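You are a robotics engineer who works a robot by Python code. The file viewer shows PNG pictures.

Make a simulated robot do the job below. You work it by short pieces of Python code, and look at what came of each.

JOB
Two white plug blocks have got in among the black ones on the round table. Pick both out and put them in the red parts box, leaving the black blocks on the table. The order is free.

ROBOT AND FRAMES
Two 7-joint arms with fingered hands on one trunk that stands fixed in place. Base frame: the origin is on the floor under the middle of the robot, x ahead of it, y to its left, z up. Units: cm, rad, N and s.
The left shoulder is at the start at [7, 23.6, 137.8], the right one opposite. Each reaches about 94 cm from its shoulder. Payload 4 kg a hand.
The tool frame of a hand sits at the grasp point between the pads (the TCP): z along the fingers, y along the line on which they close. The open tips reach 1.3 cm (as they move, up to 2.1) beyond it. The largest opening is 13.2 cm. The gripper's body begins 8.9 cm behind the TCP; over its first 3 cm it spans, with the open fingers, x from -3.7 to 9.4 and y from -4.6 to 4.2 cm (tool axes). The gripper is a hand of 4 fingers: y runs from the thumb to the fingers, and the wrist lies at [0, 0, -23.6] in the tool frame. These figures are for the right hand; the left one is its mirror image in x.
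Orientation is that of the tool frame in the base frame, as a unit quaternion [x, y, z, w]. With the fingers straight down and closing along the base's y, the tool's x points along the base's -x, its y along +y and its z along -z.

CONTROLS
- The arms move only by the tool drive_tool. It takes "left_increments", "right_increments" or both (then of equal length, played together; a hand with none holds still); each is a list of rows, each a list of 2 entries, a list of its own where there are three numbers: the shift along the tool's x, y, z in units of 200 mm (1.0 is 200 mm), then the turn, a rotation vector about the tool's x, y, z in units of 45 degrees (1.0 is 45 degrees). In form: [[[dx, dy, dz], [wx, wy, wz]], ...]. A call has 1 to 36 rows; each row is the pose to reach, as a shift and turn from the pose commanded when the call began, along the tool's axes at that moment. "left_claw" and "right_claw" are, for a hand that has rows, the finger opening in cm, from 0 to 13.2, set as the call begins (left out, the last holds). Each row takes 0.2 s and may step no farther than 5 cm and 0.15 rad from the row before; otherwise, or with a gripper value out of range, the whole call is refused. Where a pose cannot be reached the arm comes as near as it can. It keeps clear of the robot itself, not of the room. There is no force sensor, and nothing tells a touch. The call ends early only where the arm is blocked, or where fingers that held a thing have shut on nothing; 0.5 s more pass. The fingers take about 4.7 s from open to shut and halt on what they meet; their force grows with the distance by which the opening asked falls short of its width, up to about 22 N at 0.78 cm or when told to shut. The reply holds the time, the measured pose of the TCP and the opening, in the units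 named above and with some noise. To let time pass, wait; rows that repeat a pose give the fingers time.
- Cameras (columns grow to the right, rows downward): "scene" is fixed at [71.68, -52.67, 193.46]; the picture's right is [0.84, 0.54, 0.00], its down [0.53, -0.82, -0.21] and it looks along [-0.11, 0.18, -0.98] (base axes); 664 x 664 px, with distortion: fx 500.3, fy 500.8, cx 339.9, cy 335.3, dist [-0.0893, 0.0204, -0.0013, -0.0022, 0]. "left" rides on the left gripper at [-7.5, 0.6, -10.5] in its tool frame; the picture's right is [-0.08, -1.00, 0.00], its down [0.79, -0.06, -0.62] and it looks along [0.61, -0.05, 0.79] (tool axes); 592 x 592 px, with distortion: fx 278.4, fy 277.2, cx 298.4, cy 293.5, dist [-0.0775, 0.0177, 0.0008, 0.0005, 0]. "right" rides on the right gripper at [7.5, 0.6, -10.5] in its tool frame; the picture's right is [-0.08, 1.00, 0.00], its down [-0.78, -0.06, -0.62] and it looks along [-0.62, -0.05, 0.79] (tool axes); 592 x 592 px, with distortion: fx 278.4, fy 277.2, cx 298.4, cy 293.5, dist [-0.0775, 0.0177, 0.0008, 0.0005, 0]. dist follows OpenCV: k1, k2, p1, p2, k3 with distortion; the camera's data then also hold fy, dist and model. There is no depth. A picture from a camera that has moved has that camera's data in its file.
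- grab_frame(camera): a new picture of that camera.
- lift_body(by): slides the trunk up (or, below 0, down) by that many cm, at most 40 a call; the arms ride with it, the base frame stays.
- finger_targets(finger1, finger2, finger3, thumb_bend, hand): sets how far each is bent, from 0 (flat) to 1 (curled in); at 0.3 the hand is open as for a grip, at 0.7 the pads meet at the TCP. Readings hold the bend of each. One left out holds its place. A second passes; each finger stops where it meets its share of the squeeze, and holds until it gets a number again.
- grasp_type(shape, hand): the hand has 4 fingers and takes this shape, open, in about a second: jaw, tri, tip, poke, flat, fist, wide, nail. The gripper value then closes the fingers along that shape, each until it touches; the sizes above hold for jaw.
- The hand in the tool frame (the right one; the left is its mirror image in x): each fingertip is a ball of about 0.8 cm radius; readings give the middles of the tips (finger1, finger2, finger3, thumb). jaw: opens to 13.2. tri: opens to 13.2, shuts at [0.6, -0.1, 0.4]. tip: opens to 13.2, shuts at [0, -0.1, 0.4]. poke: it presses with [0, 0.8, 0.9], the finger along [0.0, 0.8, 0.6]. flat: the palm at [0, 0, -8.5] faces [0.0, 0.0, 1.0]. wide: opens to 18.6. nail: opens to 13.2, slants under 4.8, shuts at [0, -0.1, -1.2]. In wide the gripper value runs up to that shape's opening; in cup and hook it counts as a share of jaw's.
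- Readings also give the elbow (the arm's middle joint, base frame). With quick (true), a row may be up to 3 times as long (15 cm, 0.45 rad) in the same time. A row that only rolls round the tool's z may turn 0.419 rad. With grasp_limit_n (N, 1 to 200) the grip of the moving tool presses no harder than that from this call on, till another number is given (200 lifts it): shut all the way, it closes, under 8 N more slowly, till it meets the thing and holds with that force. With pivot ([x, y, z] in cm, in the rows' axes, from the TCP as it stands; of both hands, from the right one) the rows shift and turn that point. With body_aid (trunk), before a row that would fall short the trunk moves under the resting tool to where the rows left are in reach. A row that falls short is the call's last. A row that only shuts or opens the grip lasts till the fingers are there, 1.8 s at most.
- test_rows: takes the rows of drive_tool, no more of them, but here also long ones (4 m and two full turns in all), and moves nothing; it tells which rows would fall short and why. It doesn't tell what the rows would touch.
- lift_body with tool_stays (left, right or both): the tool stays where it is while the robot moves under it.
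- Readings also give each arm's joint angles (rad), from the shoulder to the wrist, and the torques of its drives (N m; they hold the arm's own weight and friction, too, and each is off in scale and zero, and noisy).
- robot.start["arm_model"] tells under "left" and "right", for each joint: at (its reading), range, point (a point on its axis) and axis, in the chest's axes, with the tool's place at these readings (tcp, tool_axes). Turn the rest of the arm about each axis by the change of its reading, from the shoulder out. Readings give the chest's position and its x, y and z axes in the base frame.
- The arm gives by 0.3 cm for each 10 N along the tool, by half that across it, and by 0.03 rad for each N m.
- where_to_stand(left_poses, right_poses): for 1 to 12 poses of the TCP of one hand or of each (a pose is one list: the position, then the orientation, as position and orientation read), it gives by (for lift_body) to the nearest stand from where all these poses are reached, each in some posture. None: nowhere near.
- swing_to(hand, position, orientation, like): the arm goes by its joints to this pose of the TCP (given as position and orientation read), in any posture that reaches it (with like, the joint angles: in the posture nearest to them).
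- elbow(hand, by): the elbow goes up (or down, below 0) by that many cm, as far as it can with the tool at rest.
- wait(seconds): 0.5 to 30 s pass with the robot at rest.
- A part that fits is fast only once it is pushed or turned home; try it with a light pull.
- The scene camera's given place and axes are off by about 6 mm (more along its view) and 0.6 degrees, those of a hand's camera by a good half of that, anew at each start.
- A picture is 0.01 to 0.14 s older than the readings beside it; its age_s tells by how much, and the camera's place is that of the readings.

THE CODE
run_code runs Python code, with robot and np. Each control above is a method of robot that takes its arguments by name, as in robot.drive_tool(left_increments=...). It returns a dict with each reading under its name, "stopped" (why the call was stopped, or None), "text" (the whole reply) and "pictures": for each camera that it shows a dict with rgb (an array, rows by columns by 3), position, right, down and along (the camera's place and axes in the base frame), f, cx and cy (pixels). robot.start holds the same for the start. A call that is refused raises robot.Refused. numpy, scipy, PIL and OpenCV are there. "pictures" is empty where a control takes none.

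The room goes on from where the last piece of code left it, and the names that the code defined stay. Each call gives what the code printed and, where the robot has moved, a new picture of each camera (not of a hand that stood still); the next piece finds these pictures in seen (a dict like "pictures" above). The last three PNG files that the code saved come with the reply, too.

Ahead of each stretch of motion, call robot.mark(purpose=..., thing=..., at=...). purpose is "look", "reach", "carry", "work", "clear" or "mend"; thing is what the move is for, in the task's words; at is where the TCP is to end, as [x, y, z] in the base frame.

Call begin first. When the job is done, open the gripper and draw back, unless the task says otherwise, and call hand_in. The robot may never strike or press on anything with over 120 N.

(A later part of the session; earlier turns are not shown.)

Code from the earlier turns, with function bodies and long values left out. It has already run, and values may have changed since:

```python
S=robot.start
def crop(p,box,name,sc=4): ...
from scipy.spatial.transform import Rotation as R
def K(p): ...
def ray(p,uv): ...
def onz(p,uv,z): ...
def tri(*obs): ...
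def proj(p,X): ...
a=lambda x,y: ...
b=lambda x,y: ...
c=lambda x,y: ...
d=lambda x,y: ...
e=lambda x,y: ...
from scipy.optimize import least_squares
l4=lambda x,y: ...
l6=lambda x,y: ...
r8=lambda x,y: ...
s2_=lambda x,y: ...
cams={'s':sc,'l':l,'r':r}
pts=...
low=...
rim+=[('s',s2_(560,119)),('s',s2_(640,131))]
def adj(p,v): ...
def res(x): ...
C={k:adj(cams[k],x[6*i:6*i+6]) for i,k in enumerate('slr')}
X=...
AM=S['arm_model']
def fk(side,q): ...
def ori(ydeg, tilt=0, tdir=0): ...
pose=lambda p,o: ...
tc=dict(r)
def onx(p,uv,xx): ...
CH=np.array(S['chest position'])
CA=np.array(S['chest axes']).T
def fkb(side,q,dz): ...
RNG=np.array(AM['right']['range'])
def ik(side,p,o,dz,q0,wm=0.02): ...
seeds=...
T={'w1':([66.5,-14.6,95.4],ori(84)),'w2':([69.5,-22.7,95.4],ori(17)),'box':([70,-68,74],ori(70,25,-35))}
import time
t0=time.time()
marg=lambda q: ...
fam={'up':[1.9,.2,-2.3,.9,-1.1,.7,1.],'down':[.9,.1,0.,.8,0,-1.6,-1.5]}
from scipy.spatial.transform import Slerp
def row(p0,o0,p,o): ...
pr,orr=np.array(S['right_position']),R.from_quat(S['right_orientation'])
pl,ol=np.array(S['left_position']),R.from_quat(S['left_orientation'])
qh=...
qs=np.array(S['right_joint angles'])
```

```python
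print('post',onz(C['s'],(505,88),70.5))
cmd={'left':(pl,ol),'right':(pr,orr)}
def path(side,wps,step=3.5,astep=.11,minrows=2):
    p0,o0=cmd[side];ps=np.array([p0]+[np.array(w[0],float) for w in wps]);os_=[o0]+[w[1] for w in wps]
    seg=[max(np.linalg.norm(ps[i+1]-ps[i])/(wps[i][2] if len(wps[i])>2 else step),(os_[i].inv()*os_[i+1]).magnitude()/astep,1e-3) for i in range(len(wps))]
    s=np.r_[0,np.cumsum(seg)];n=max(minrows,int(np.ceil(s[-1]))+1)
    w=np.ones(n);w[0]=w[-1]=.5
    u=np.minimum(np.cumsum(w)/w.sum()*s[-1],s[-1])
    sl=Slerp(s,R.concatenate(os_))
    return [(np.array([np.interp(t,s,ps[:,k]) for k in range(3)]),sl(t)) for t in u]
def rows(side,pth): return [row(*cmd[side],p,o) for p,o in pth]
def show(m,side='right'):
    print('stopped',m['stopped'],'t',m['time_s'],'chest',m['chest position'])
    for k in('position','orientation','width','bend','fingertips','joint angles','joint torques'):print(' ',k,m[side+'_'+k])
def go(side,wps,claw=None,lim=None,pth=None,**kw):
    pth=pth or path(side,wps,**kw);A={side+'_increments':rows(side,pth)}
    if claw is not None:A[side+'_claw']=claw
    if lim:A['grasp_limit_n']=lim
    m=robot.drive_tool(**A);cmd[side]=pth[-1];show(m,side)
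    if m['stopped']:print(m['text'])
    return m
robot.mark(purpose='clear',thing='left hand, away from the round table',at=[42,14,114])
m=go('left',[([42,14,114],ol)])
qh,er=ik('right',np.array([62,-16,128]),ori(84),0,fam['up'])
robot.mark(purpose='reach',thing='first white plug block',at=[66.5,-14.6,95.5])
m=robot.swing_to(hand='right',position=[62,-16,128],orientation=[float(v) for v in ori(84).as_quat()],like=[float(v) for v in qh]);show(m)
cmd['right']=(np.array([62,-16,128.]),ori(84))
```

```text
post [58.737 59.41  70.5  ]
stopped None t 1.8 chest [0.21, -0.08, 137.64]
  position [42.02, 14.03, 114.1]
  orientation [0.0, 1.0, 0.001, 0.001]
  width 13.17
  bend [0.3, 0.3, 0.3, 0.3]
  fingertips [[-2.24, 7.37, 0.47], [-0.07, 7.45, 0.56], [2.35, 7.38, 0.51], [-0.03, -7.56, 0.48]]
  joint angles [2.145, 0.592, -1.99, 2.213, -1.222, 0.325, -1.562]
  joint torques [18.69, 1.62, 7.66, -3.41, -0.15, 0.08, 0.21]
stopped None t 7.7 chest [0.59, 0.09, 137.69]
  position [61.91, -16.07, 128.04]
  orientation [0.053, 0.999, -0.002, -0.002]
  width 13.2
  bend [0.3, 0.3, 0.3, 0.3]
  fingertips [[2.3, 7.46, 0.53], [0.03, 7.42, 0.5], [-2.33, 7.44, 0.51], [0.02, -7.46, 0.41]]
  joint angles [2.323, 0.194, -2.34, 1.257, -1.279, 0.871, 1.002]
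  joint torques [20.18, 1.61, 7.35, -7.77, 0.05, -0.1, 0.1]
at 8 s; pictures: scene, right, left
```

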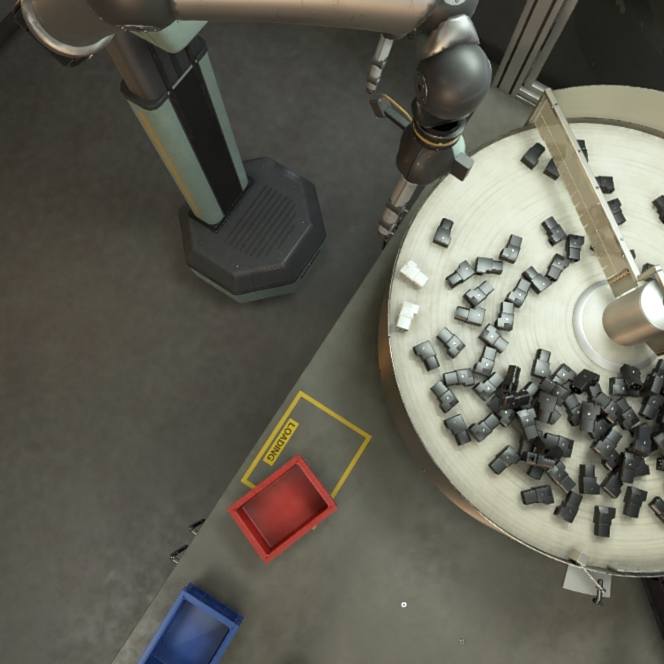

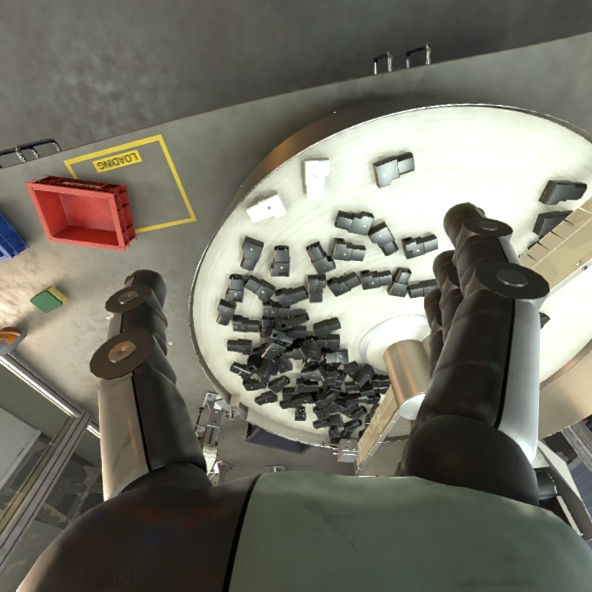

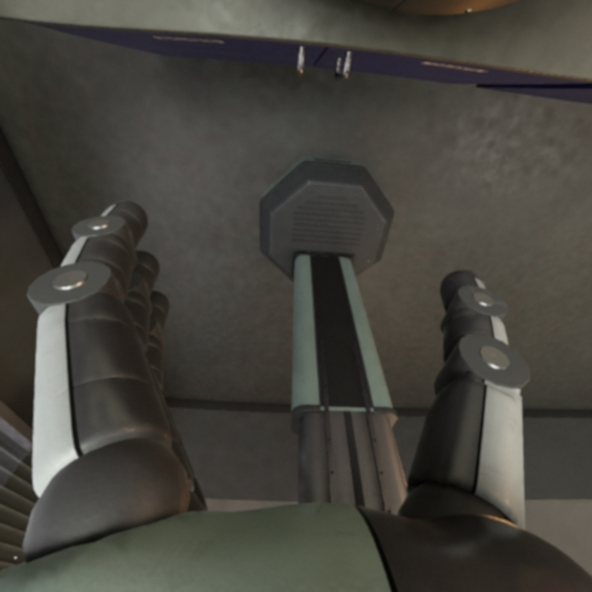

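```python
r1=seen['right'];s1=seen['scene']
m=robot.lift_body(by=-20);show(m);print(m['left_position'])
cmd['right']=(cmd['right'][0]+[0,0,-20],cmd['right'][1]);cmd['left']=(cmd['left'][0]+[0,0,-20],cmd['left'][1])
r2=robot.grab_frame(camera='right')['pictures']['right']
crop(r1,(220,120,440,300),'a.png',5)
crop(r2,(170,120,490,360),'b.png',4)
crop(r1,(10,120,210,270),'c.png',5)
```

```text
stopped None t 10.8 chest [0.39, 0.08, 117.72]
  position [61.99, -15.91, 107.99]
  orientation [0.053, 0.999, -0.001, -0.002]
  width 13.2
  bend [0.3, 0.3, 0.3, 0.3]
  fingertips [[2.3, 7.46, 0.53], [0.03, 7.42, 0.5], [-2.33, 7.44, 0.51], [0.02, -7.46, 0.41]]
  joint angles [2.327, 0.192, -2.347, 1.257, -1.272, 0.878, 1.005]
  joint torques [19.33, 0.67, 6.68, -7.88, -0.01, -0.05, 0.1]
[42.01, 14.05, 94.22]
at 11 s; pictures: scene, right, left, a.png, b.png, c.png
```

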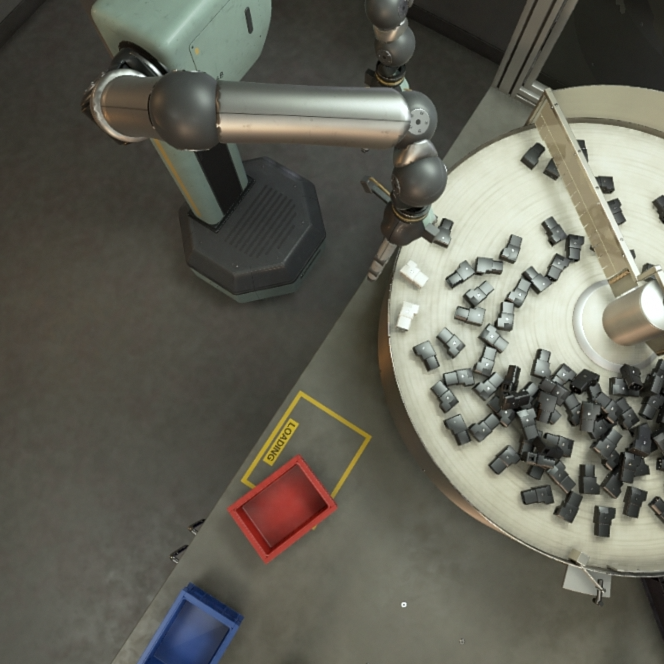

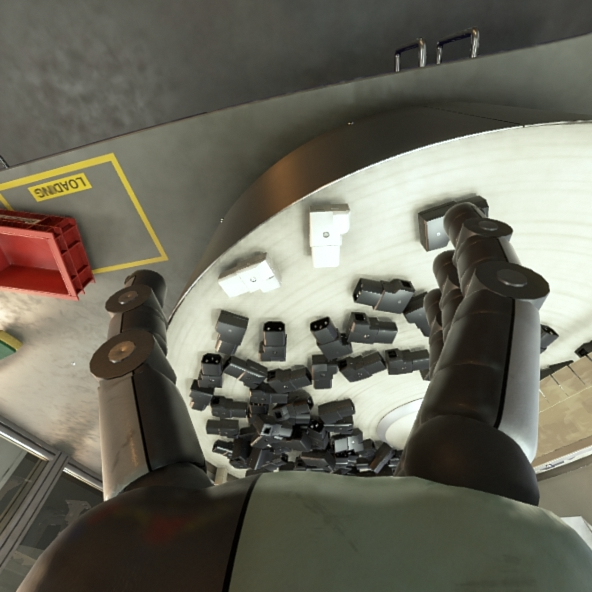

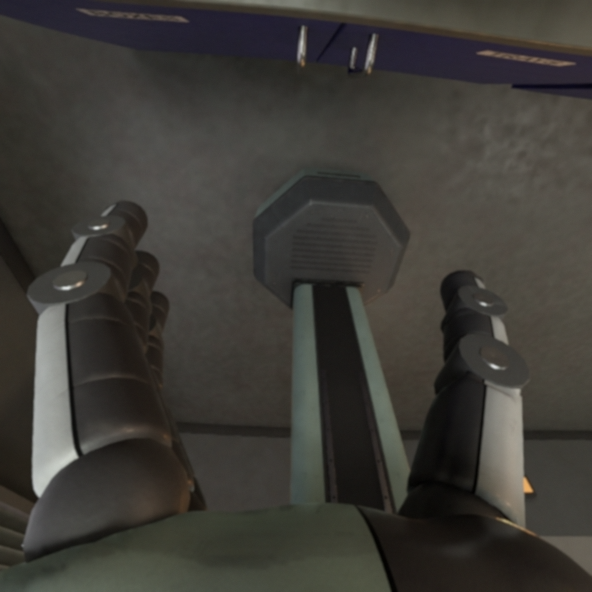

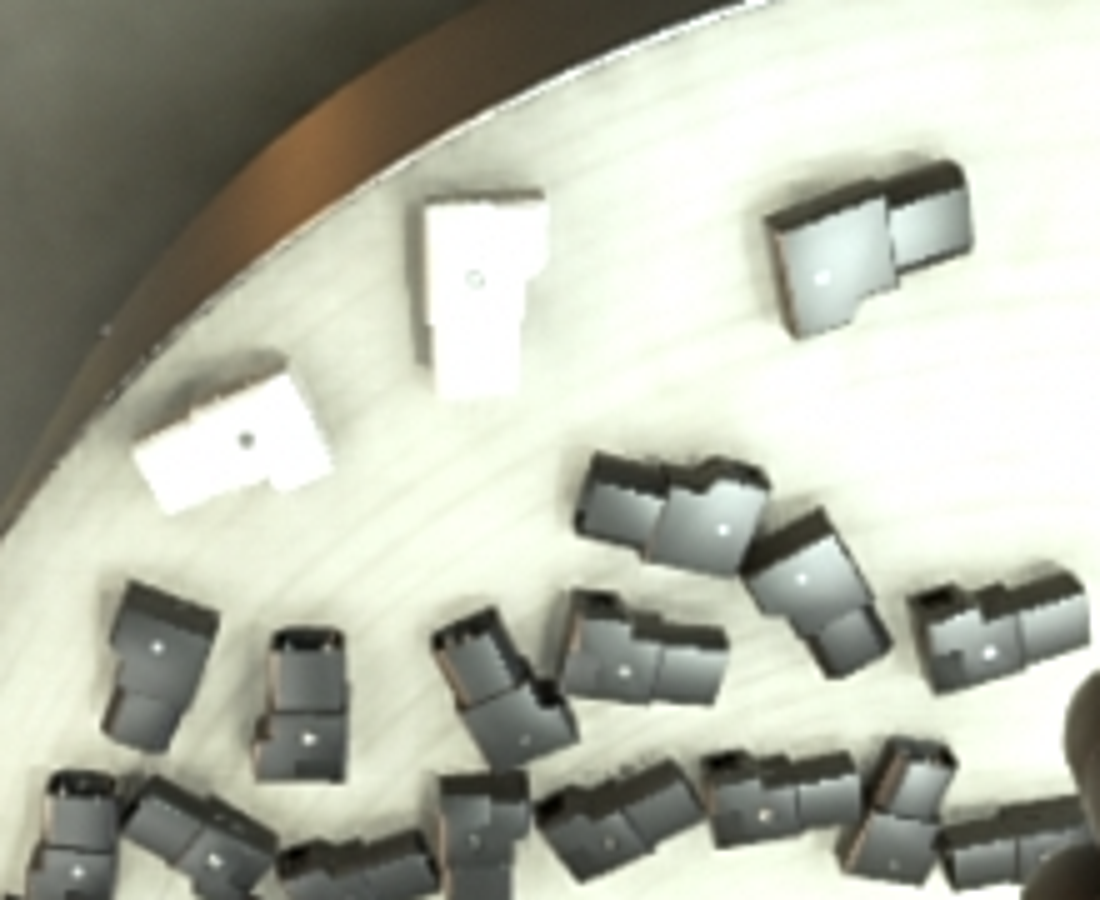

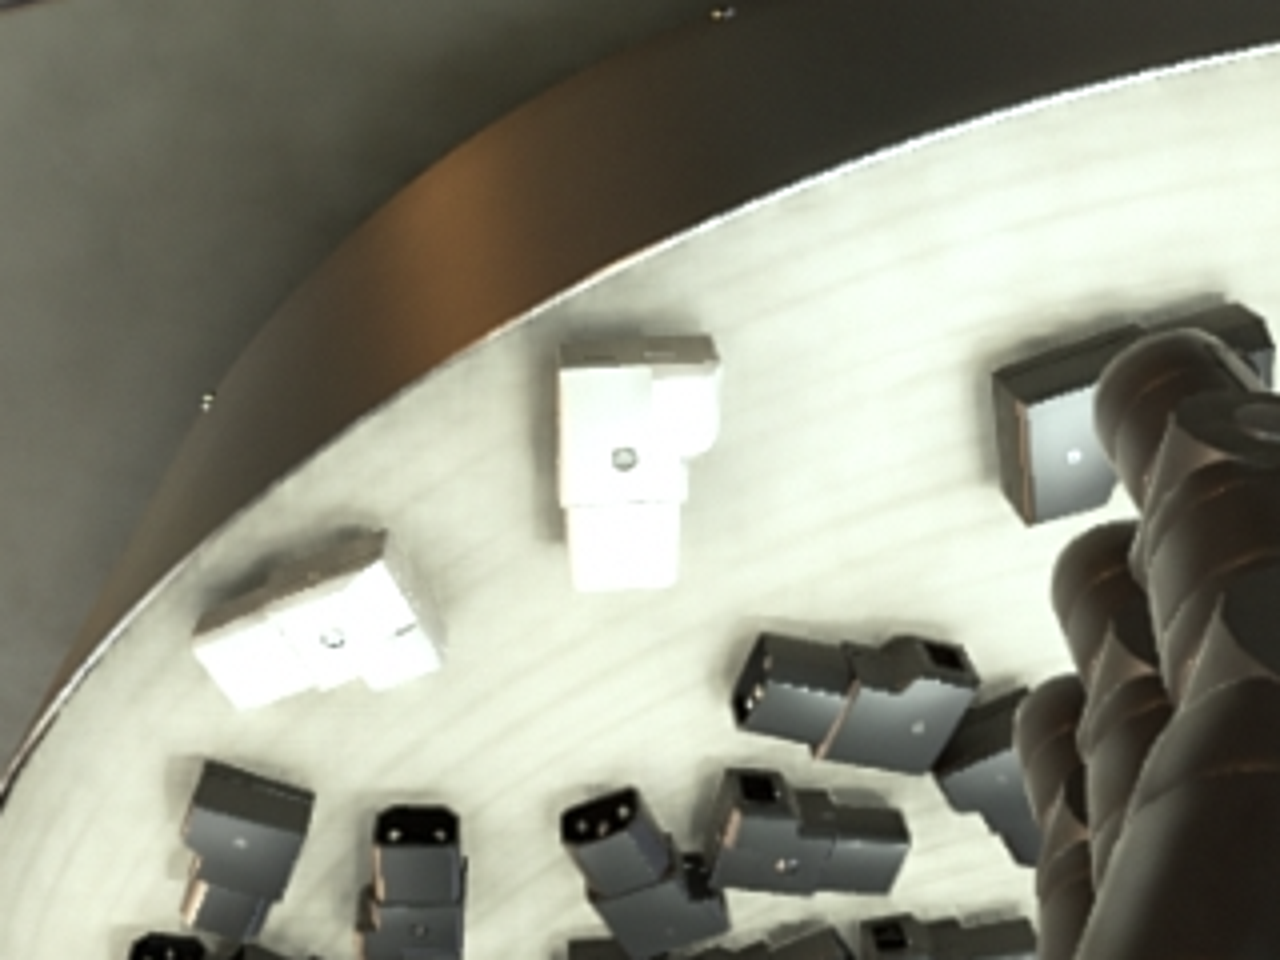

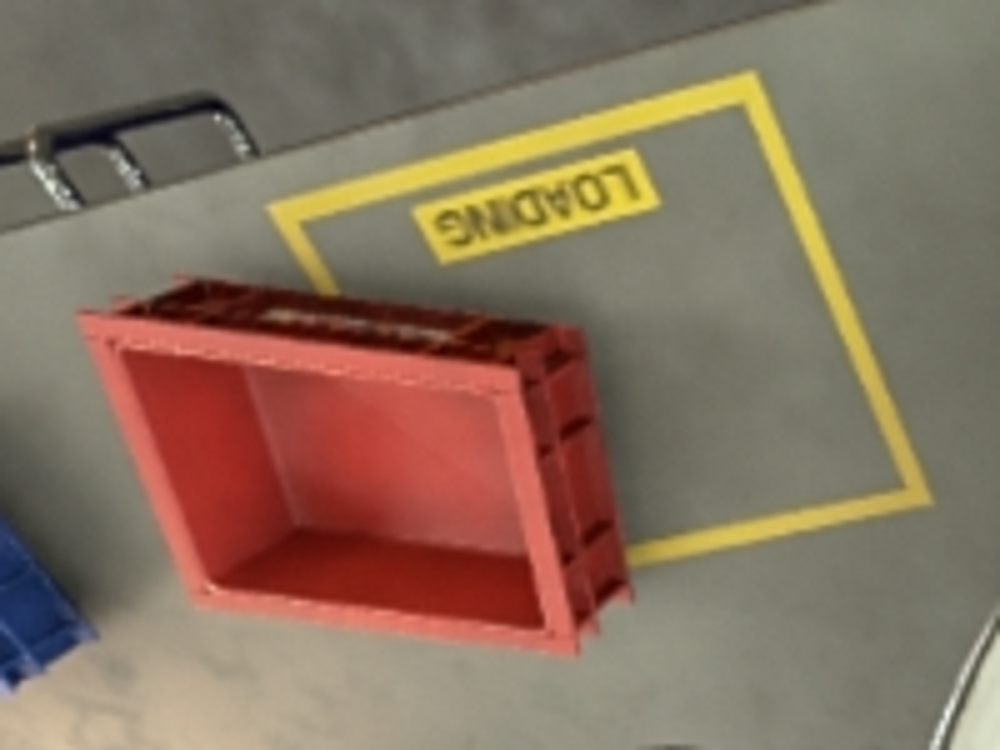

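```python
A1=lambda x,y:(220+x/5-.5,120+y/5-.5);B2=lambda x,y:(170+x/4-.5,120+y/4-.5);C1=lambda x,y:(10+x/5-.5,120+y/5-.5)
cams.update(r1=r1,r2=r2)
def add(n,*ob):pts.setdefault(n,[]).extend(ob)
add('bdot',('r1',A1(823,277)),('r2',B2(1074,457)))
add('wdot',('r1',A1(476,279)),('r2',B2(624,458)))
add('w1a',('r1',A1(517,396)),('r2',B2(675,587)))
add('w1b',('r1',A1(437,397)),('r2',B2(574,589)))
add('w1c',('r1',A1(426,204)),('r2',B2(559,369)))
add('w2a',('r1',A1(288,372)),('r2',B2(382,561)))
add('w2dot',('r1',A1(246,440)),('r2',B2(332,637)),('l',l6(1150,100)))
add('w2n1',('r1',A1(134,452)),('r2',B2(194,650)),('s',a(160,705)))
add('w2n2',('r1',A1(168,515)),('r2',B2(238,711)),('s',a(228,722)))
add('w2abot',('r2',B2(386,531)),('l',l6(828,298)))
add('k1',('r1',A1(723,529)),('r2',B2(918,727)),('s',a(581,353)))
add('k2',('r1',A1(157,647)),('r2',B2(240,842)),('s',a(323,828)))
add('k3',('r1',A1(309,738)),('r2',B2(420,930)),('s',a(506,797)))
add('k4',('r1',A1(625,671)),('r2',B2(786,864)),('s',a(652,512)))
add('y1',('r1',C1(755,70)),('r2',(113,152.5)))
add('y2',('r1',C1(934,503)),('r2',(168,259.5)))
add('y3',('r1',C1(267,205)))
add('b1',('r1',C1(519,369)));add('b2',('r1',C1(579,656)))
add('b4',('r1',C1(77,313)),('s',b(134,645)))
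add('bi1',('r1',C1(496,396)));add('bi2',('r1',C1(546,630)));add('bi3',('r1',C1(210,586)));add('bi4',('r1',C1(119,348)))
add('bf3',('r1',C1(298,529)),('s',b(357,836)),('r',d(200,420)))
rim+=[('r1',A1(760,0)),('r1',A1(470,121)),('r1',A1(250,268)),('r1',A1(60,462)),('r2',B2(1270,46)),('r2',B2(900,147)),('r2',B2(600,274)),('r2',B2(300,458)),('r2',B2(80,676))]
def adjc(p,v,w=np.zeros(6)):
    Bm=np.array([p['right'],p['down'],p['along']]).T
    return adj(p,np.r_[Bm@v[:3],Bm@v[3:]]+w)
def bundle():
    global C,X,xb
    names=list(pts);ck=list(cams);n0=23+6*len(ck)
    x0=np.concatenate([np.zeros(18),[109.6,.4,94.9,49.9,93.5],np.zeros(6*len(ck))]+[tri(*[(cams[k],uv) for k,uv in pts[n]])[0] for n in names])
    def mk(x):return {k:adjc(cams[k],x[6*'slr'.index(k[0]):][:6],x[23+6*j:29+6*j]) for j,k in enumerate(ck)}
    def res(x):
        C=mk(x);out=[]
        for i,s in enumerate((1,.55,.55)): out+=list(x[6*i:6*i+3]/(.45*s))+list(x[6*i+3:6*i+6]/(.007*s))
        for j in range(len(ck)): out+=list(x[23+6*j:26+6*j]/.06)+list(x[26+6*j:29+6*j]/.0015)
        for i,n in enumerate(names):
            for k,uv in pts[n]: out+=list((proj(C[k],x[n0+3*i:n0+3+3*i])[0]-uv)/.5)
        for k,uv in rim: out.append((np.linalg.norm(onz(C[k],uv,x[20])[:2]-x[18:20])-x[21])/.2)
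        for k,uv in low: out.append((np.linalg.norm(onz(C[k],uv,x[22])[:2]-x[18:20])-x[21]+.3)/.3)
        return np.array(out)
    o=least_squares(res,x0,loss='soft_l1',x_scale='jac');xb=o.x;C=mk(xb)
    print(o.cost,xb[:18].reshape(3,6),xb[18:23],np.abs(o.fun).max())
    X={n:xb[n0+3*i:n0+3+3*i] for i,n in enumerate(names)}
    for n in names:print(n,X[n])
bundle()
def below(k,top,uv):
    zs=np.arange(91,95,.02);return zs[np.argmin([np.linalg.norm(proj(C[k],[top[0],top[1],z])[0]-uv) for z in zs])]
print(below('r2',X['w1c'],B2(562,342)),below('r2',X['w2a'],B2(386,531)),below('l',X['w2a'],l6(828,298)))
for n,uv in dict(lug0=B2(721,363),lug1=B2(716,445),body1=B2(686,500),body0=B2(561,504),w2lug=B2(441,665),w2lug2=B2(372,691)).items():print(n,onz(C['r2'],uv,95.3))
```

```text
33.33869220283454 [[ 0.382  0.016 -0.647  0.003  0.006  0.004]
 [-0.001 -0.044  0.297  0.    -0.001  0.   ]
 [-0.059  0.044 -0.052 -0.     0.     0.003]] [110.181   0.669  94.635  50.329  93.119] 4.0228088142029605
bdot [67.937 -4.073 95.274]
wdot [ 66.173 -14.346  95.281]
w1a [ 69.922 -13.512  94.914]
w1b [ 69.656 -16.042  94.907]
w1c [ 63.891 -15.441  94.937]
w2a [ 67.935 -20.556  94.978]
y1 [ 57.04  -46.195  69.98 ]
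y2 [ 78.034 -46.296  70.082]
y3 [ 57.036 -72.259  69.94 ]
b1 [ 65.529 -58.972  77.322]
b2 [ 79.321 -63.892  77.786]
bi1 [ 66.477 -60.89   77.248]
bi2 [ 77.691 -64.996  77.608]
bi3 [ 71.812 -81.081  77.529]
bi4 [ 60.529 -77.043  77.26 ]
w2dot [ 69.709 -22.292  95.259]
w2n1 [ 69.638 -26.118  94.865]
w2n2 [ 71.804 -25.576  94.999]
w2abot [ 67.932 -20.587  93.561]
k1 [75.62  -7.444 95.22 ]
k2 [ 76.38  -27.131  95.298]
k3 [ 81.14  -22.793  95.325]
k4 [ 80.554 -11.184  95.078]
b4 [ 58.725 -77.919  77.246]
bf3 [ 71.72  -80.746  70.953]
93.31999999999954 93.45999999999951 93.61999999999948
lug0 [ 64.265 -11.971  95.3  ]
lug1 [ 66.184 -12.242  95.3  ]
body1 [ 67.459 -13.049  95.3  ]
body0 [ 67.027 -15.936  95.3  ]
w2lug [ 71.075 -19.755  95.3  ]
w2lug2 [ 71.568 -21.742  95.3  ]
at 11 s; pictures: none, as the robot has not moved
```

```python
o1=ori(82.5);G1=np.array([66.75,-14.08,95.45])
robot.mark(purpose='reach',thing='first white plug block',at=[float(v) for v in G1])
pth=path('right',[([66.0,-14.3,102],o1),(G1+[0,0,3.3],o1)],step=1.0)
print(robot.test_rows(right_increments=rows('right',pth))['text'])
m=go('right',None,claw=5.2,pth=pth)
r3=robot.grab_frame(camera='right')['pictures']['right']
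crop(r3,(150,140,470,400),'a.png',4)
```

```text
every row is in reach
right fingertips at the last pose, as now bent (base frame): [[65.4, -6.4, 98.3], [67.7, -6.7, 98.3], [70.0, -7.0, 98.3], [65.8, -21.5, 98.4]]
stopped None t 14.1 chest [0.42, 0.11, 117.67]
  position [66.84, -14.1, 98.57]
  orientation [0.066, 0.998, 0.0, -0.003]
  width 5.22
  bend [0.54, 0.54, 0.54, 0.54]
  fingertips [[2.27, 3.39, 0.48], [-0.04, 3.4, 0.51], [-2.31, 3.34, 0.5], [0.03, -3.57, 0.44]]
  joint angles [2.093, 0.103, -2.365, 1.061, -1.18, 0.801, 1.038]
  joint torques [21.52, 1.47, 6.21, -7.56, -0.07, -0.05, 0.03]
at 14 s; pictures: scene, right, a.png
```

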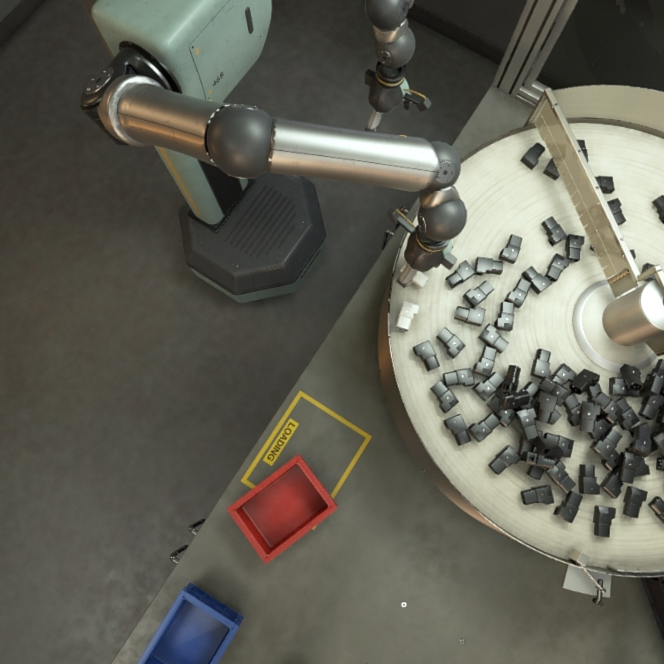

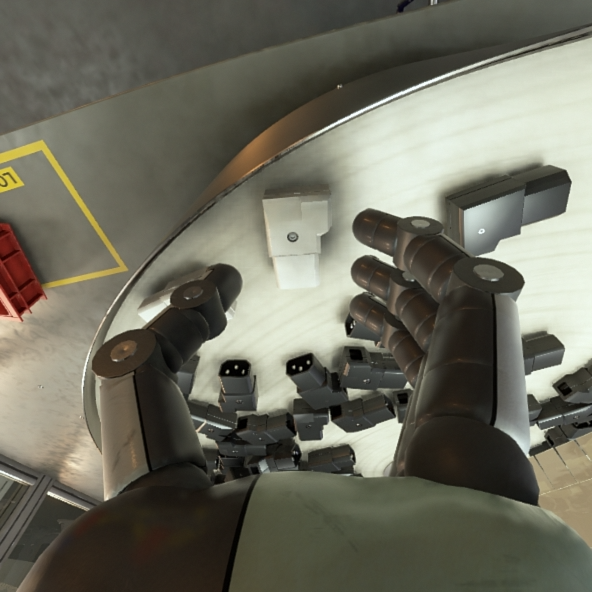

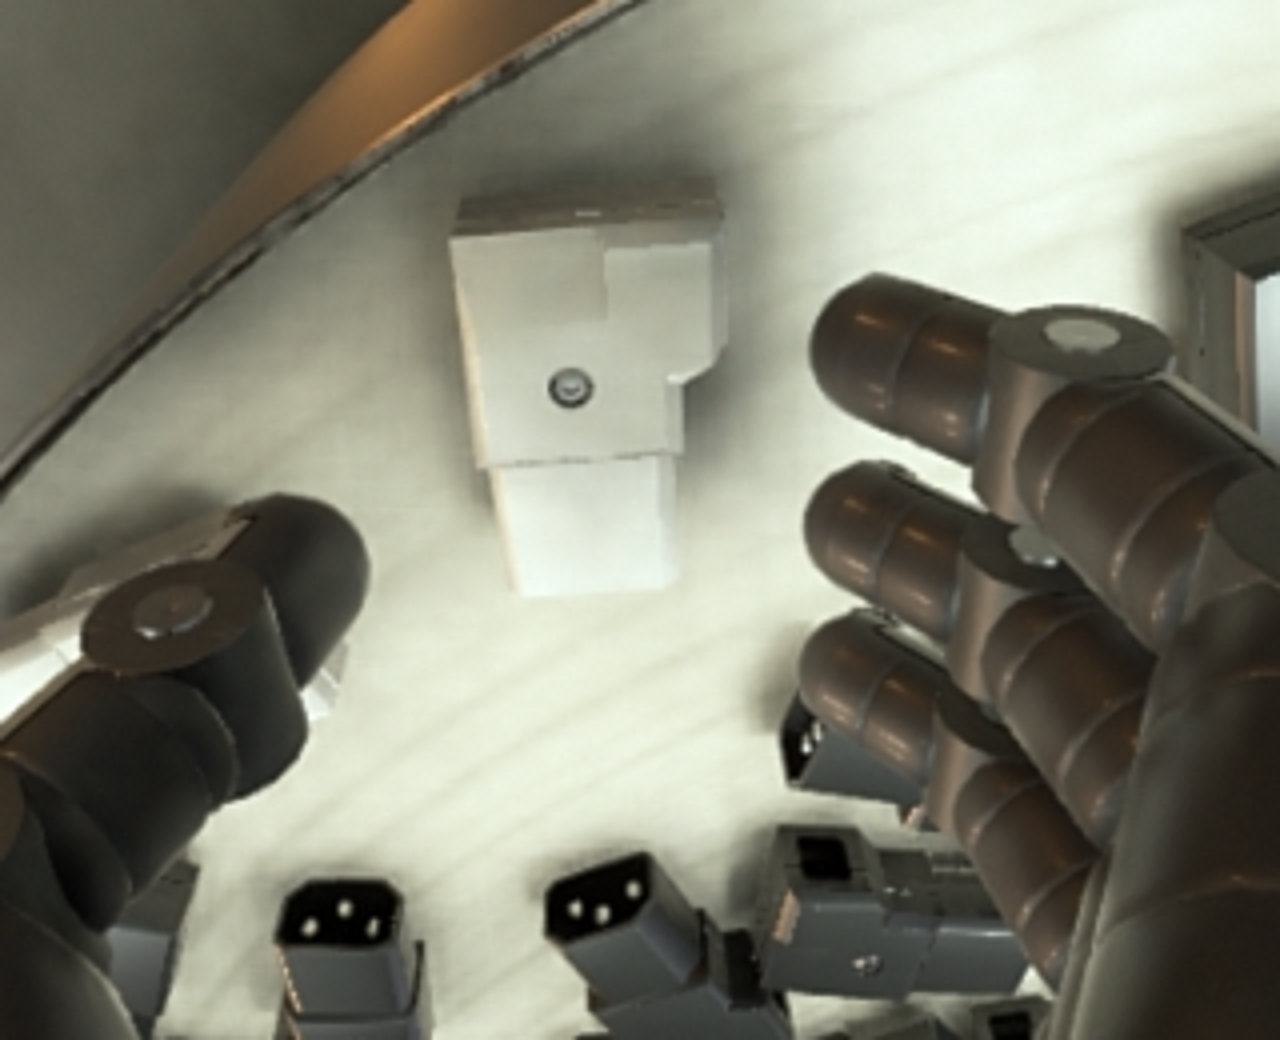

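```python
A3=lambda x,y:(150+x/4-.5,140+y/4-.5)
cams['r3']=r3
add('wdot',('r3',A3(570,387)));add('w1c',('r3',A3(450,239)));add('w1b',('r3',A3(514,596)));add('w1a',('r3',A3(677,586)))
add('k4',('r3',A3(866,964)));add('bdot',('r3',(481,230.5)));add('y1',('r3',(44,140)));add('y2',('r3',(128,270)))
rim+=[('r3',A3(610,3)),('r3',A3(400,130)),('r3',A3(200,283)),('r3',A3(0,475))]
bundle()
print('bottom edge',below('r3',X['w1c'],A3(461,198)))
pm,om=np.array(m['right_position']),R.from_quat(m['right_orientation'])
for n in('w1c','w1a','w1b','wdot'):print(n,om.inv().apply(X[n]-pm))
for uv,z in((A3(725,225),94.6),(A3(727,345),94.6),(A3(683,452),95),(A3(477,467),95)):print(om.inv().apply(onz(C['r3'],uv,z)-pm))
print(proj(tc,m['right_fingertips']),[A3(880,345),A3(865,520),A3(852,665),A3(295,570)])
for uv,xx in(((122,351),1.1),((193,292),1.0),((488,273),3.4),((420,223),3.3)):print(onx(tc,uv,xx))
```

```text
38.097372810876095 [[ 0.39  -0.031 -0.718  0.002  0.006  0.003]
 [ 0.017 -0.025  0.264  0.002 -0.002 -0.   ]
 [-0.054  0.041 -0.022 -0.001 -0.     0.003]] [110.282   0.72   94.602  50.386  93.082] 4.046948821671208
bdot [67.995 -4.054 95.238]
wdot [ 66.227 -14.347  95.24 ]
w1a [ 69.968 -13.506  95.047]
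w1b [ 69.718 -16.053  94.916]
w1c [ 63.96  -15.422  94.951]
w2a [ 67.999 -20.554  94.973]
y1 [ 57.157 -46.232  69.82 ]
y2 [ 78.098 -46.318  70.033]
y3 [ 57.115 -72.321  69.837]
b1 [ 65.609 -59.007  77.251]
b2 [ 79.415 -63.933  77.726]
bi1 [ 66.558 -60.928  77.177]
bi2 [ 77.783 -65.038  77.547]
bi3 [ 71.902 -81.15   77.455]
bi4 [ 60.605 -77.108  77.174]
w2dot [ 69.776 -22.291  95.253]
w2n1 [ 69.699 -26.114  94.858]
w2n2 [ 71.865 -25.572  94.995]
w2abot [ 68.    -20.584  93.554]
k1 [75.674 -7.445 95.238]
k2 [ 76.44  -27.128  95.298]
k3 [ 81.2   -22.79   95.333]
k4 [ 80.574 -11.214  95.17 ]
b4 [ 58.799 -77.987  77.152]
bf3 [ 71.817 -80.818  70.866]
bottom edge 93.25999999999955
w1c [ 2.659 -1.688  3.636]
w1a [-3.044  1.002  3.504]
w1b [-3.132 -1.555  3.636]
wdot [ 0.556 -0.324  3.333]
[2.422 1.869 3.984]
[0.725 1.872 3.974]
[-0.702  1.184  3.565]
[-0.705 -1.808  3.567]
[[373.635 226.917]
 [369.763 271.48 ]
 [365.305 307.519]
 [224.909 280.581]] [(369.5, 225.75), (365.75, 269.5), (362.5, 305.75), (223.25, 282.0)]
[ 1.1   -5.669 -4.768]
[ 1.    -4.224 -1.647]
[ 3.4    5.018 -4.896]
[ 3.3    4.462 -1.596]
at 14 s; pictures: none, as the robot has not moved
```

```python
G1=np.array([66.78,-14.05,94.85])
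robot.mark(purpose='reach',thing='first white plug block',at=[float(v) for v in G1])
m=go('right',[(G1,o1)],step=1.3)
m=go('right',None,claw=0,lim=12,pth=[cmd['right']])
r4=robot.grab_frame(camera='right')['pictures']['right']
crop(r4,(150,140,470,400),'a.png',4)
```

```text
stopped None t 15.4 chest [0.44, 0.11, 117.67]
  position [66.68, -13.96, 94.69]
  orientation [0.066, 0.998, 0.0, -0.003]
  width 5.22
  bend [0.54, 0.54, 0.54, 0.54]
  fingertips [[2.27, 3.39, 0.48], [-0.04, 3.4, 0.51], [-2.31, 3.34, 0.5], [0.03, -3.57, 0.44]]
  joint angles [2.019, 0.134, -2.309, 1.082, -1.175, 0.702, 1.052]
  joint torques [22.44, 1.75, 8.11, -6.3, 0.0, -0.14, 0.14]
stopped None t 17.2 chest [0.42, 0.11, 117.67]
  position [66.68, -13.98, 94.72]
  orientation [0.066, 0.998, 0.0, -0.003]
  width 2.76
  bend [0.61, 0.62, 0.62, 0.61]
  fingertips [[2.31, 2.22, 0.63], [0.0, 2.13, 0.5], [-2.26, 2.13, 0.53], [0.04, -2.48, 0.35]]
  joint angles [2.019, 0.136, -2.309, 1.082, -1.175, 0.702, 1.052]
  joint torques [22.49, 1.47, 7.88, -6.19, 0.02, -0.05, 0.12]
at 17 s; pictures: scene, right, a.png
```

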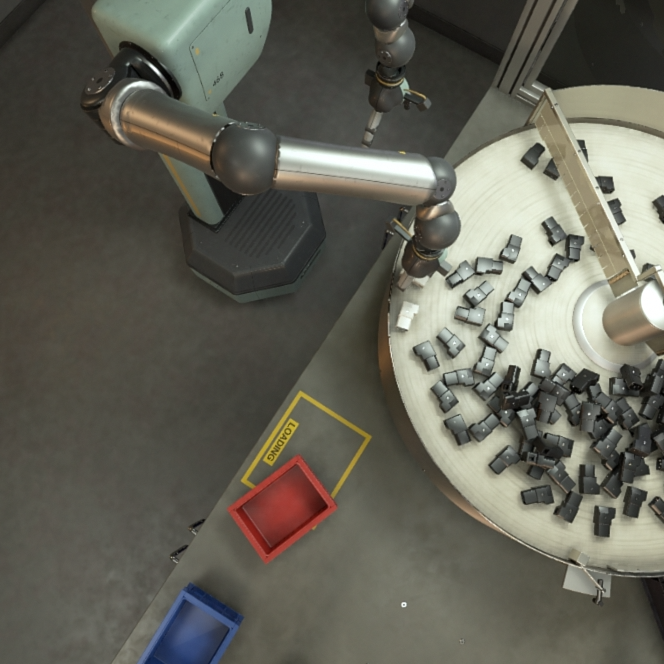

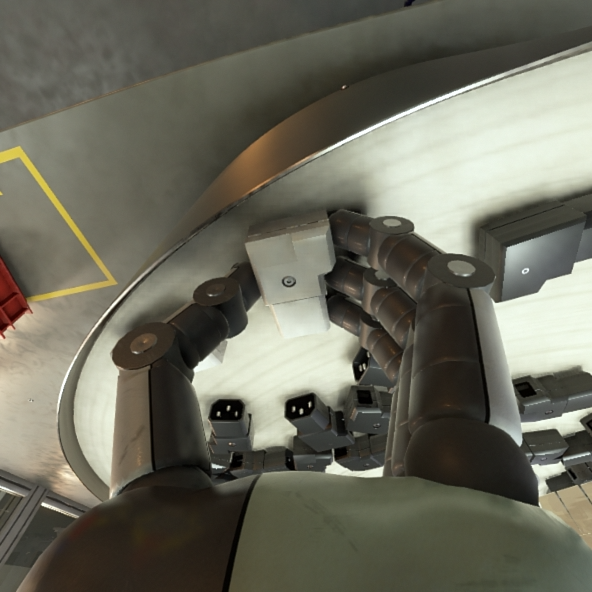

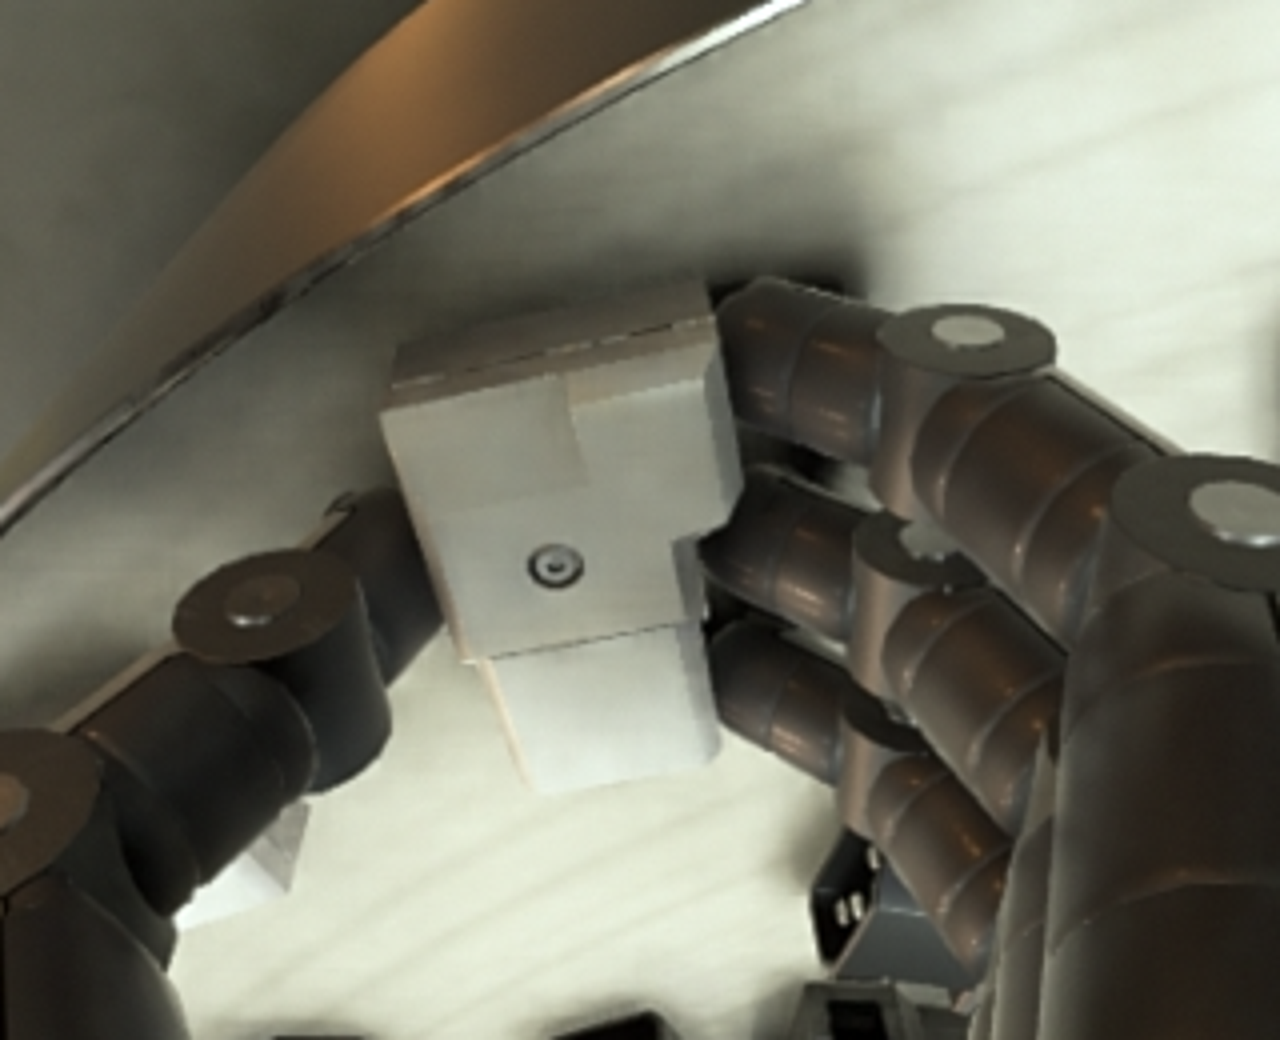

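```python
BC=np.mean([X[k][:2] for k in('bi1','bi2','bi3','bi4')],0);hu=np.radians(-19.9);U=np.array([np.cos(hu),np.sin(hu)]);V=np.array([-U[1],U[0]])
def handpts(w=4.4):
    k=(w-5.2)/2;P_=[]
    def chain(x,js):
        for (y0,z0,r0),(y1,z1,r1_) in zip(js,js[1:]):
            for t in np.linspace(0,1,6):P_.append([x,y0+(y1-y0)*t,z0+(z1-z0)*t,r0+(r1_-r0)*t])
    for xx in(2.3,0,-2.3):chain(xx,[(3.4+k,.5,.8),(4.46+k*.8,-1.6,1.05),(5.0+k*.5,-4.9,1.25),(3.3,-9.3,1.3)])
    chain(0,[(-3.57-k,.44,.85),(-4.25-k*.8,-1.65,1.1),(-5.67-k*.5,-4.8,1.3),(-3.5,-9.3,1.3)])
    for xx in np.linspace(-4,4,6):
        for y in np.linspace(-4.6,4.6,6):
            for z in(-8.5,-11,-14):P_.append([xx,y,z,0])
    for xx in np.linspace(5,9.4,4):
        for y in(-2,.6,3.2):
            for z in(-8.9,-11,-13.5):P_.append([xx+(1 if z<-12 else 0),y,z,0])
    return np.array(P_)
HP=handpts();BL=np.array([[xx,y,z,0] for xx in(-3.2,2.9) for y in(-2.1,1.7) for z in(-.55,1.6)])
def clear(p,o,Pn):
    W=o.apply(Pn[:,:3])+p;u=(W[:,:2]-BC)@U;v=(W[:,:2]-BC)@V
    din=np.minimum(5.95-abs(u),8.55-abs(v));dout=np.hypot(np.maximum(abs(u)-7.4,0),np.maximum(abs(v)-10.1,0))
    dh=np.maximum(np.maximum(din,dout),0);dz=np.maximum(W[:,2]-77.5,0)
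    dd=np.hypot(dh,dz)
    fing=(Pn[:,2]>-8)&(din<0)&(dz==0);dd=np.where(fing,np.maximum(din,W[:,2]-77.5),dd)
    return (dd-Pn[:,3]).min()
def place(u,v,h,t,td,zl=71.15):
    o=ori(h,t,td);z=zl-o.apply(BL[:,:3])[:,2].min();return np.r_[BC+u*U+v*V,z],o
ALL=np.vstack([HP,BL]);qb=[1.335,.642,-2.349,.4,-.53,.45,.58]
for v,hs in((-3,(60,70,80,90)),(-2.3,(60,70,80,90)),(1.5,(30,45,60,70,80)),(2.5,(20,30,45,60,70))):
    cand=[]
    for h in hs:
        for t in(28,31,34,37):
            for td in(-10,-20,-30,-40,-50,-60,-70):
                cl,u=max((clear(*place(u,v,h,t,td),ALL),u) for u in np.arange(-1,2.6,.25));cand.append((cl,u,h,t,td))
    cand.sort(reverse=True);n=0
    for cl,u,h,t,td in cand[:70]:
        p,o=place(u,v,h,t,td);q,er=ik('right',p,o,-20,qb)
        if er<.02 and q[3]>.35:
            print(v,round(cl,2),u,h,t,td,p,q);n+=1
            if n>2:break
```

```text
1.5 0.82 0.5 60 37 -10 [ 70.193 -69.816  74.5  ] [ 1.264  0.833 -2.058  0.381 -0.306  0.472  0.65 ]
1.5 0.67 1.25 45 37 -20 [ 70.898 -70.071  74.544] [ 1.279  0.816 -1.999  0.414 -0.403  0.312  0.82 ]
1.5 0.67 0.75 60 37 -20 [ 70.428 -69.901  74.366] [ 1.269  0.854 -1.904  0.472 -0.442  0.252  0.486]
2.5 0.26 0.25 60 37 -10 [ 70.298 -68.791  74.5  ] [ 1.267  0.871 -1.935  0.466 -0.389  0.384  0.544]
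2.5 0.24 -0.5 60 34 -10 [ 69.593 -68.535  74.402] [ 1.295  0.856 -1.987  0.451 -0.438  0.417  0.557]
2.5 0.07 1.75 30 37 -20 [ 71.709 -69.301  74.577] [ 1.285  0.785 -2.04   0.39  -0.392  0.326  1.121]
at 17 s; pictures: none, as the robot has not moved
```

```python
def mintilt(u,v,h,td,dz,zl):
    lo,hi=15,52
    for _ in range(6):
        t=(lo+hi)/2;q,er=ik('right',*place(u,v,h,t,td,zl),dz,qb)
        if er<.02 and q[3]>.33:hi=t
        else:lo=t
    return hi
t0=time.time()
for dz in(-20,-25,-32):
  for v in(-2.5,0,2):
    best={}
    for td in(-15,-35,-55):
        t=mintilt(.7,v,70,td,dz,71.6)
        for zl in(71.2,72.2,73.2):
            c_=max((round(clear(*place(u,v,h,t,td,zl),ALL),2),u,h,round(t),td) for u in np.arange(-.8,1.6,.25) for h in range(30,111,10))
            best[zl]=max(best.get(zl,c_),c_)
    print(dz,v,{k:np.array(v_) for k,v_ in best.items()})
print(time.time()-t0)
```

```text
-20 -2.5 {71.2: array([  0.48,   1.45,  70.  ,  36.  , -35.  ]), 72.2: array([  0.88,   1.45,  70.  ,  36.  , -35.  ]), 73.2: array([  1.39,  -0.3 ,  50.  ,  42.  , -55.  ])}
-20 0 {71.2: array([  0.97,   0.95,  60.  ,  34.  , -35.  ]), 72.2: array([  1.54,   0.7 ,  60.  ,  36.  , -15.  ]), 73.2: array([  1.79,   0.45,  60.  ,  36.  , -15.  ])}
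-20 2 {71.2: array([  0.7 ,   1.45,  70.  ,  34.  , -15.  ]), 72.2: array([  0.84,   1.45,  70.  ,  34.  , -15.  ]), 73.2: array([  1.08,   1.2 ,  70.  ,  34.  , -15.  ])}
-25 -2.5 {71.2: array([  0.64,  -0.05,  50.  ,  37.  , -55.  ]), 72.2: array([  1.27,  -0.3 ,  50.  ,  37.  , -55.  ]), 73.2: array([  1.97,  -0.05,  50.  ,  37.  , -55.  ])}
-25 0 {71.2: array([  1.33,   0.7 ,  60.  ,  32.  , -15.  ]), 72.2: array([  1.7 ,   0.45,  60.  ,  32.  , -15.  ]), 73.2: array([  1.99,   0.2 ,  60.  ,  32.  , -15.  ])}
-25 2 {71.2: array([  0.68,   1.45,  70.  ,  30.  , -15.  ]), 72.2: array([  0.86,   1.45,  70.  ,  30.  , -15.  ]), 73.2: array([  1.11,   1.2 ,  70.  ,  30.  , -15.  ])}
-32 -2.5 {71.2: array([  0.91,   0.45,  60.  ,  34.  , -55.  ]), 72.2: array([  1.5 ,  -0.05,  50.  ,  34.  , -55.  ]), 73.2: array([  1.96,  -0.05,  50.  ,  34.  , -55.  ])}
-32 0 {71.2: array([  1.47,   0.7 ,  60.  ,  29.  , -15.  ]), 72.2: array([  1.72,   0.45,  60.  ,  29.  , -15.  ]), 73.2: array([  1.97,   0.2 ,  60.  ,  29.  , -15.  ])}
-32 2 {71.2: array([  0.67,   1.45,  70.  ,  28.  , -15.  ]), 72.2: array([  0.88,   1.2 ,  80.  ,  28.  , -15.  ]), 73.2: array([  1.13,   0.95,  80.  ,  28.  , -15.  ])}
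8.09583592414856
at 17 s; pictures: none, as the robot has not moved
```

```python
cand=[]
for td in(-25,-35,-45):
    t=mintilt(.9,-2,65,td,-20,72)+.5
    cand.append(max((round(clear(*place(u,-2,h,t,td,71.9),ALL),2),u,h,t,td) for u in np.arange(-.8,1.6,.1) for h in range(45,86,5)))
print(np.array(cand))
_,u,h,t,td=max(cand);P1,O1=place(u,-2,h,t,td,71.9)
back=-O1.apply([0,0,1])*.6+np.array([0,0,.4]);back/=np.linalg.norm(back)
print(P1,[round(clear(P1+back*s_,O1,ALL),2) for s_ in range(0,12)])
H1=P1+back*10
sl=Slerp([0,1],R.concatenate([o1,O1]))
pth=path('right',[(G1+[0,0,3.5],o1,1.5),(G1+[-.7,-3,6],sl(.04),2.5),([65,-32,100.5],sl(.3),3.5),([64.5,-52,93],sl(.75),3.5),([65,-64,86.5],sl(.97),3),(H1,O1,2.2)])
tr=robot.test_rows(right_increments=rows('right',pth));print(len(pth),H1,tr['text'])
if tr['text'].startswith('every'):
    robot.mark(purpose='carry',thing='first white plug block to the red parts box',at=[float(v) for v in P1])
    m=go('right',None,pth=pth)
    r5=robot.grab_frame(camera='right')['pictures']['right']
    crop(r5,(0,0,592,500),'a.png',2)
```

```text
[[  0.7     1.6    70.     37.469 -25.   ]
 [  1.15    1.     60.     36.891 -35.   ]
 [  1.1     0.6    55.     38.047 -45.   ]]
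[ 69.472 -73.277  75.003] [np.float64(1.15), np.float64(1.43), np.float64(1.73), np.float64(2.0), np.float64(2.29), np.float64(2.31), np.float64(2.55), np.float64(2.83), np.float64(3.01), np.float64(3.48), np.float64(4.14), np.float64(4.92)]
24 [ 66.368 -71.104  84.257] every row is in reach
right fingertips at the last pose, as now bent (base frame): [[66.2, -68.5, 82.3], [67.7, -69.5, 83.8], [69.3, -70.4, 85.1], [65.3, -73.3, 84.1]]
stopped None t 23.1 chest [0.3, -0.15, 117.7]
  position [66.32, -70.96, 84.14]
  orientation [0.246, 0.915, -0.109, 0.299]
  width 2.76
  bend [0.61, 0.62, 0.62, 0.61]
  fingertips [[2.31, 2.22, 0.63], [0.0, 2.13, 0.5], [-2.34, 2.03, 0.48], [0.04, -2.48, 0.35]]
  joint angles [1.698, 1.126, -2.114, 1.038, -0.679, -0.103, 0.515]
  joint torques [16.41, -3.44, 11.28, -2.77, 0.92, -0.39, 0.12]
at 23 s; pictures: scene, right, a.png
```

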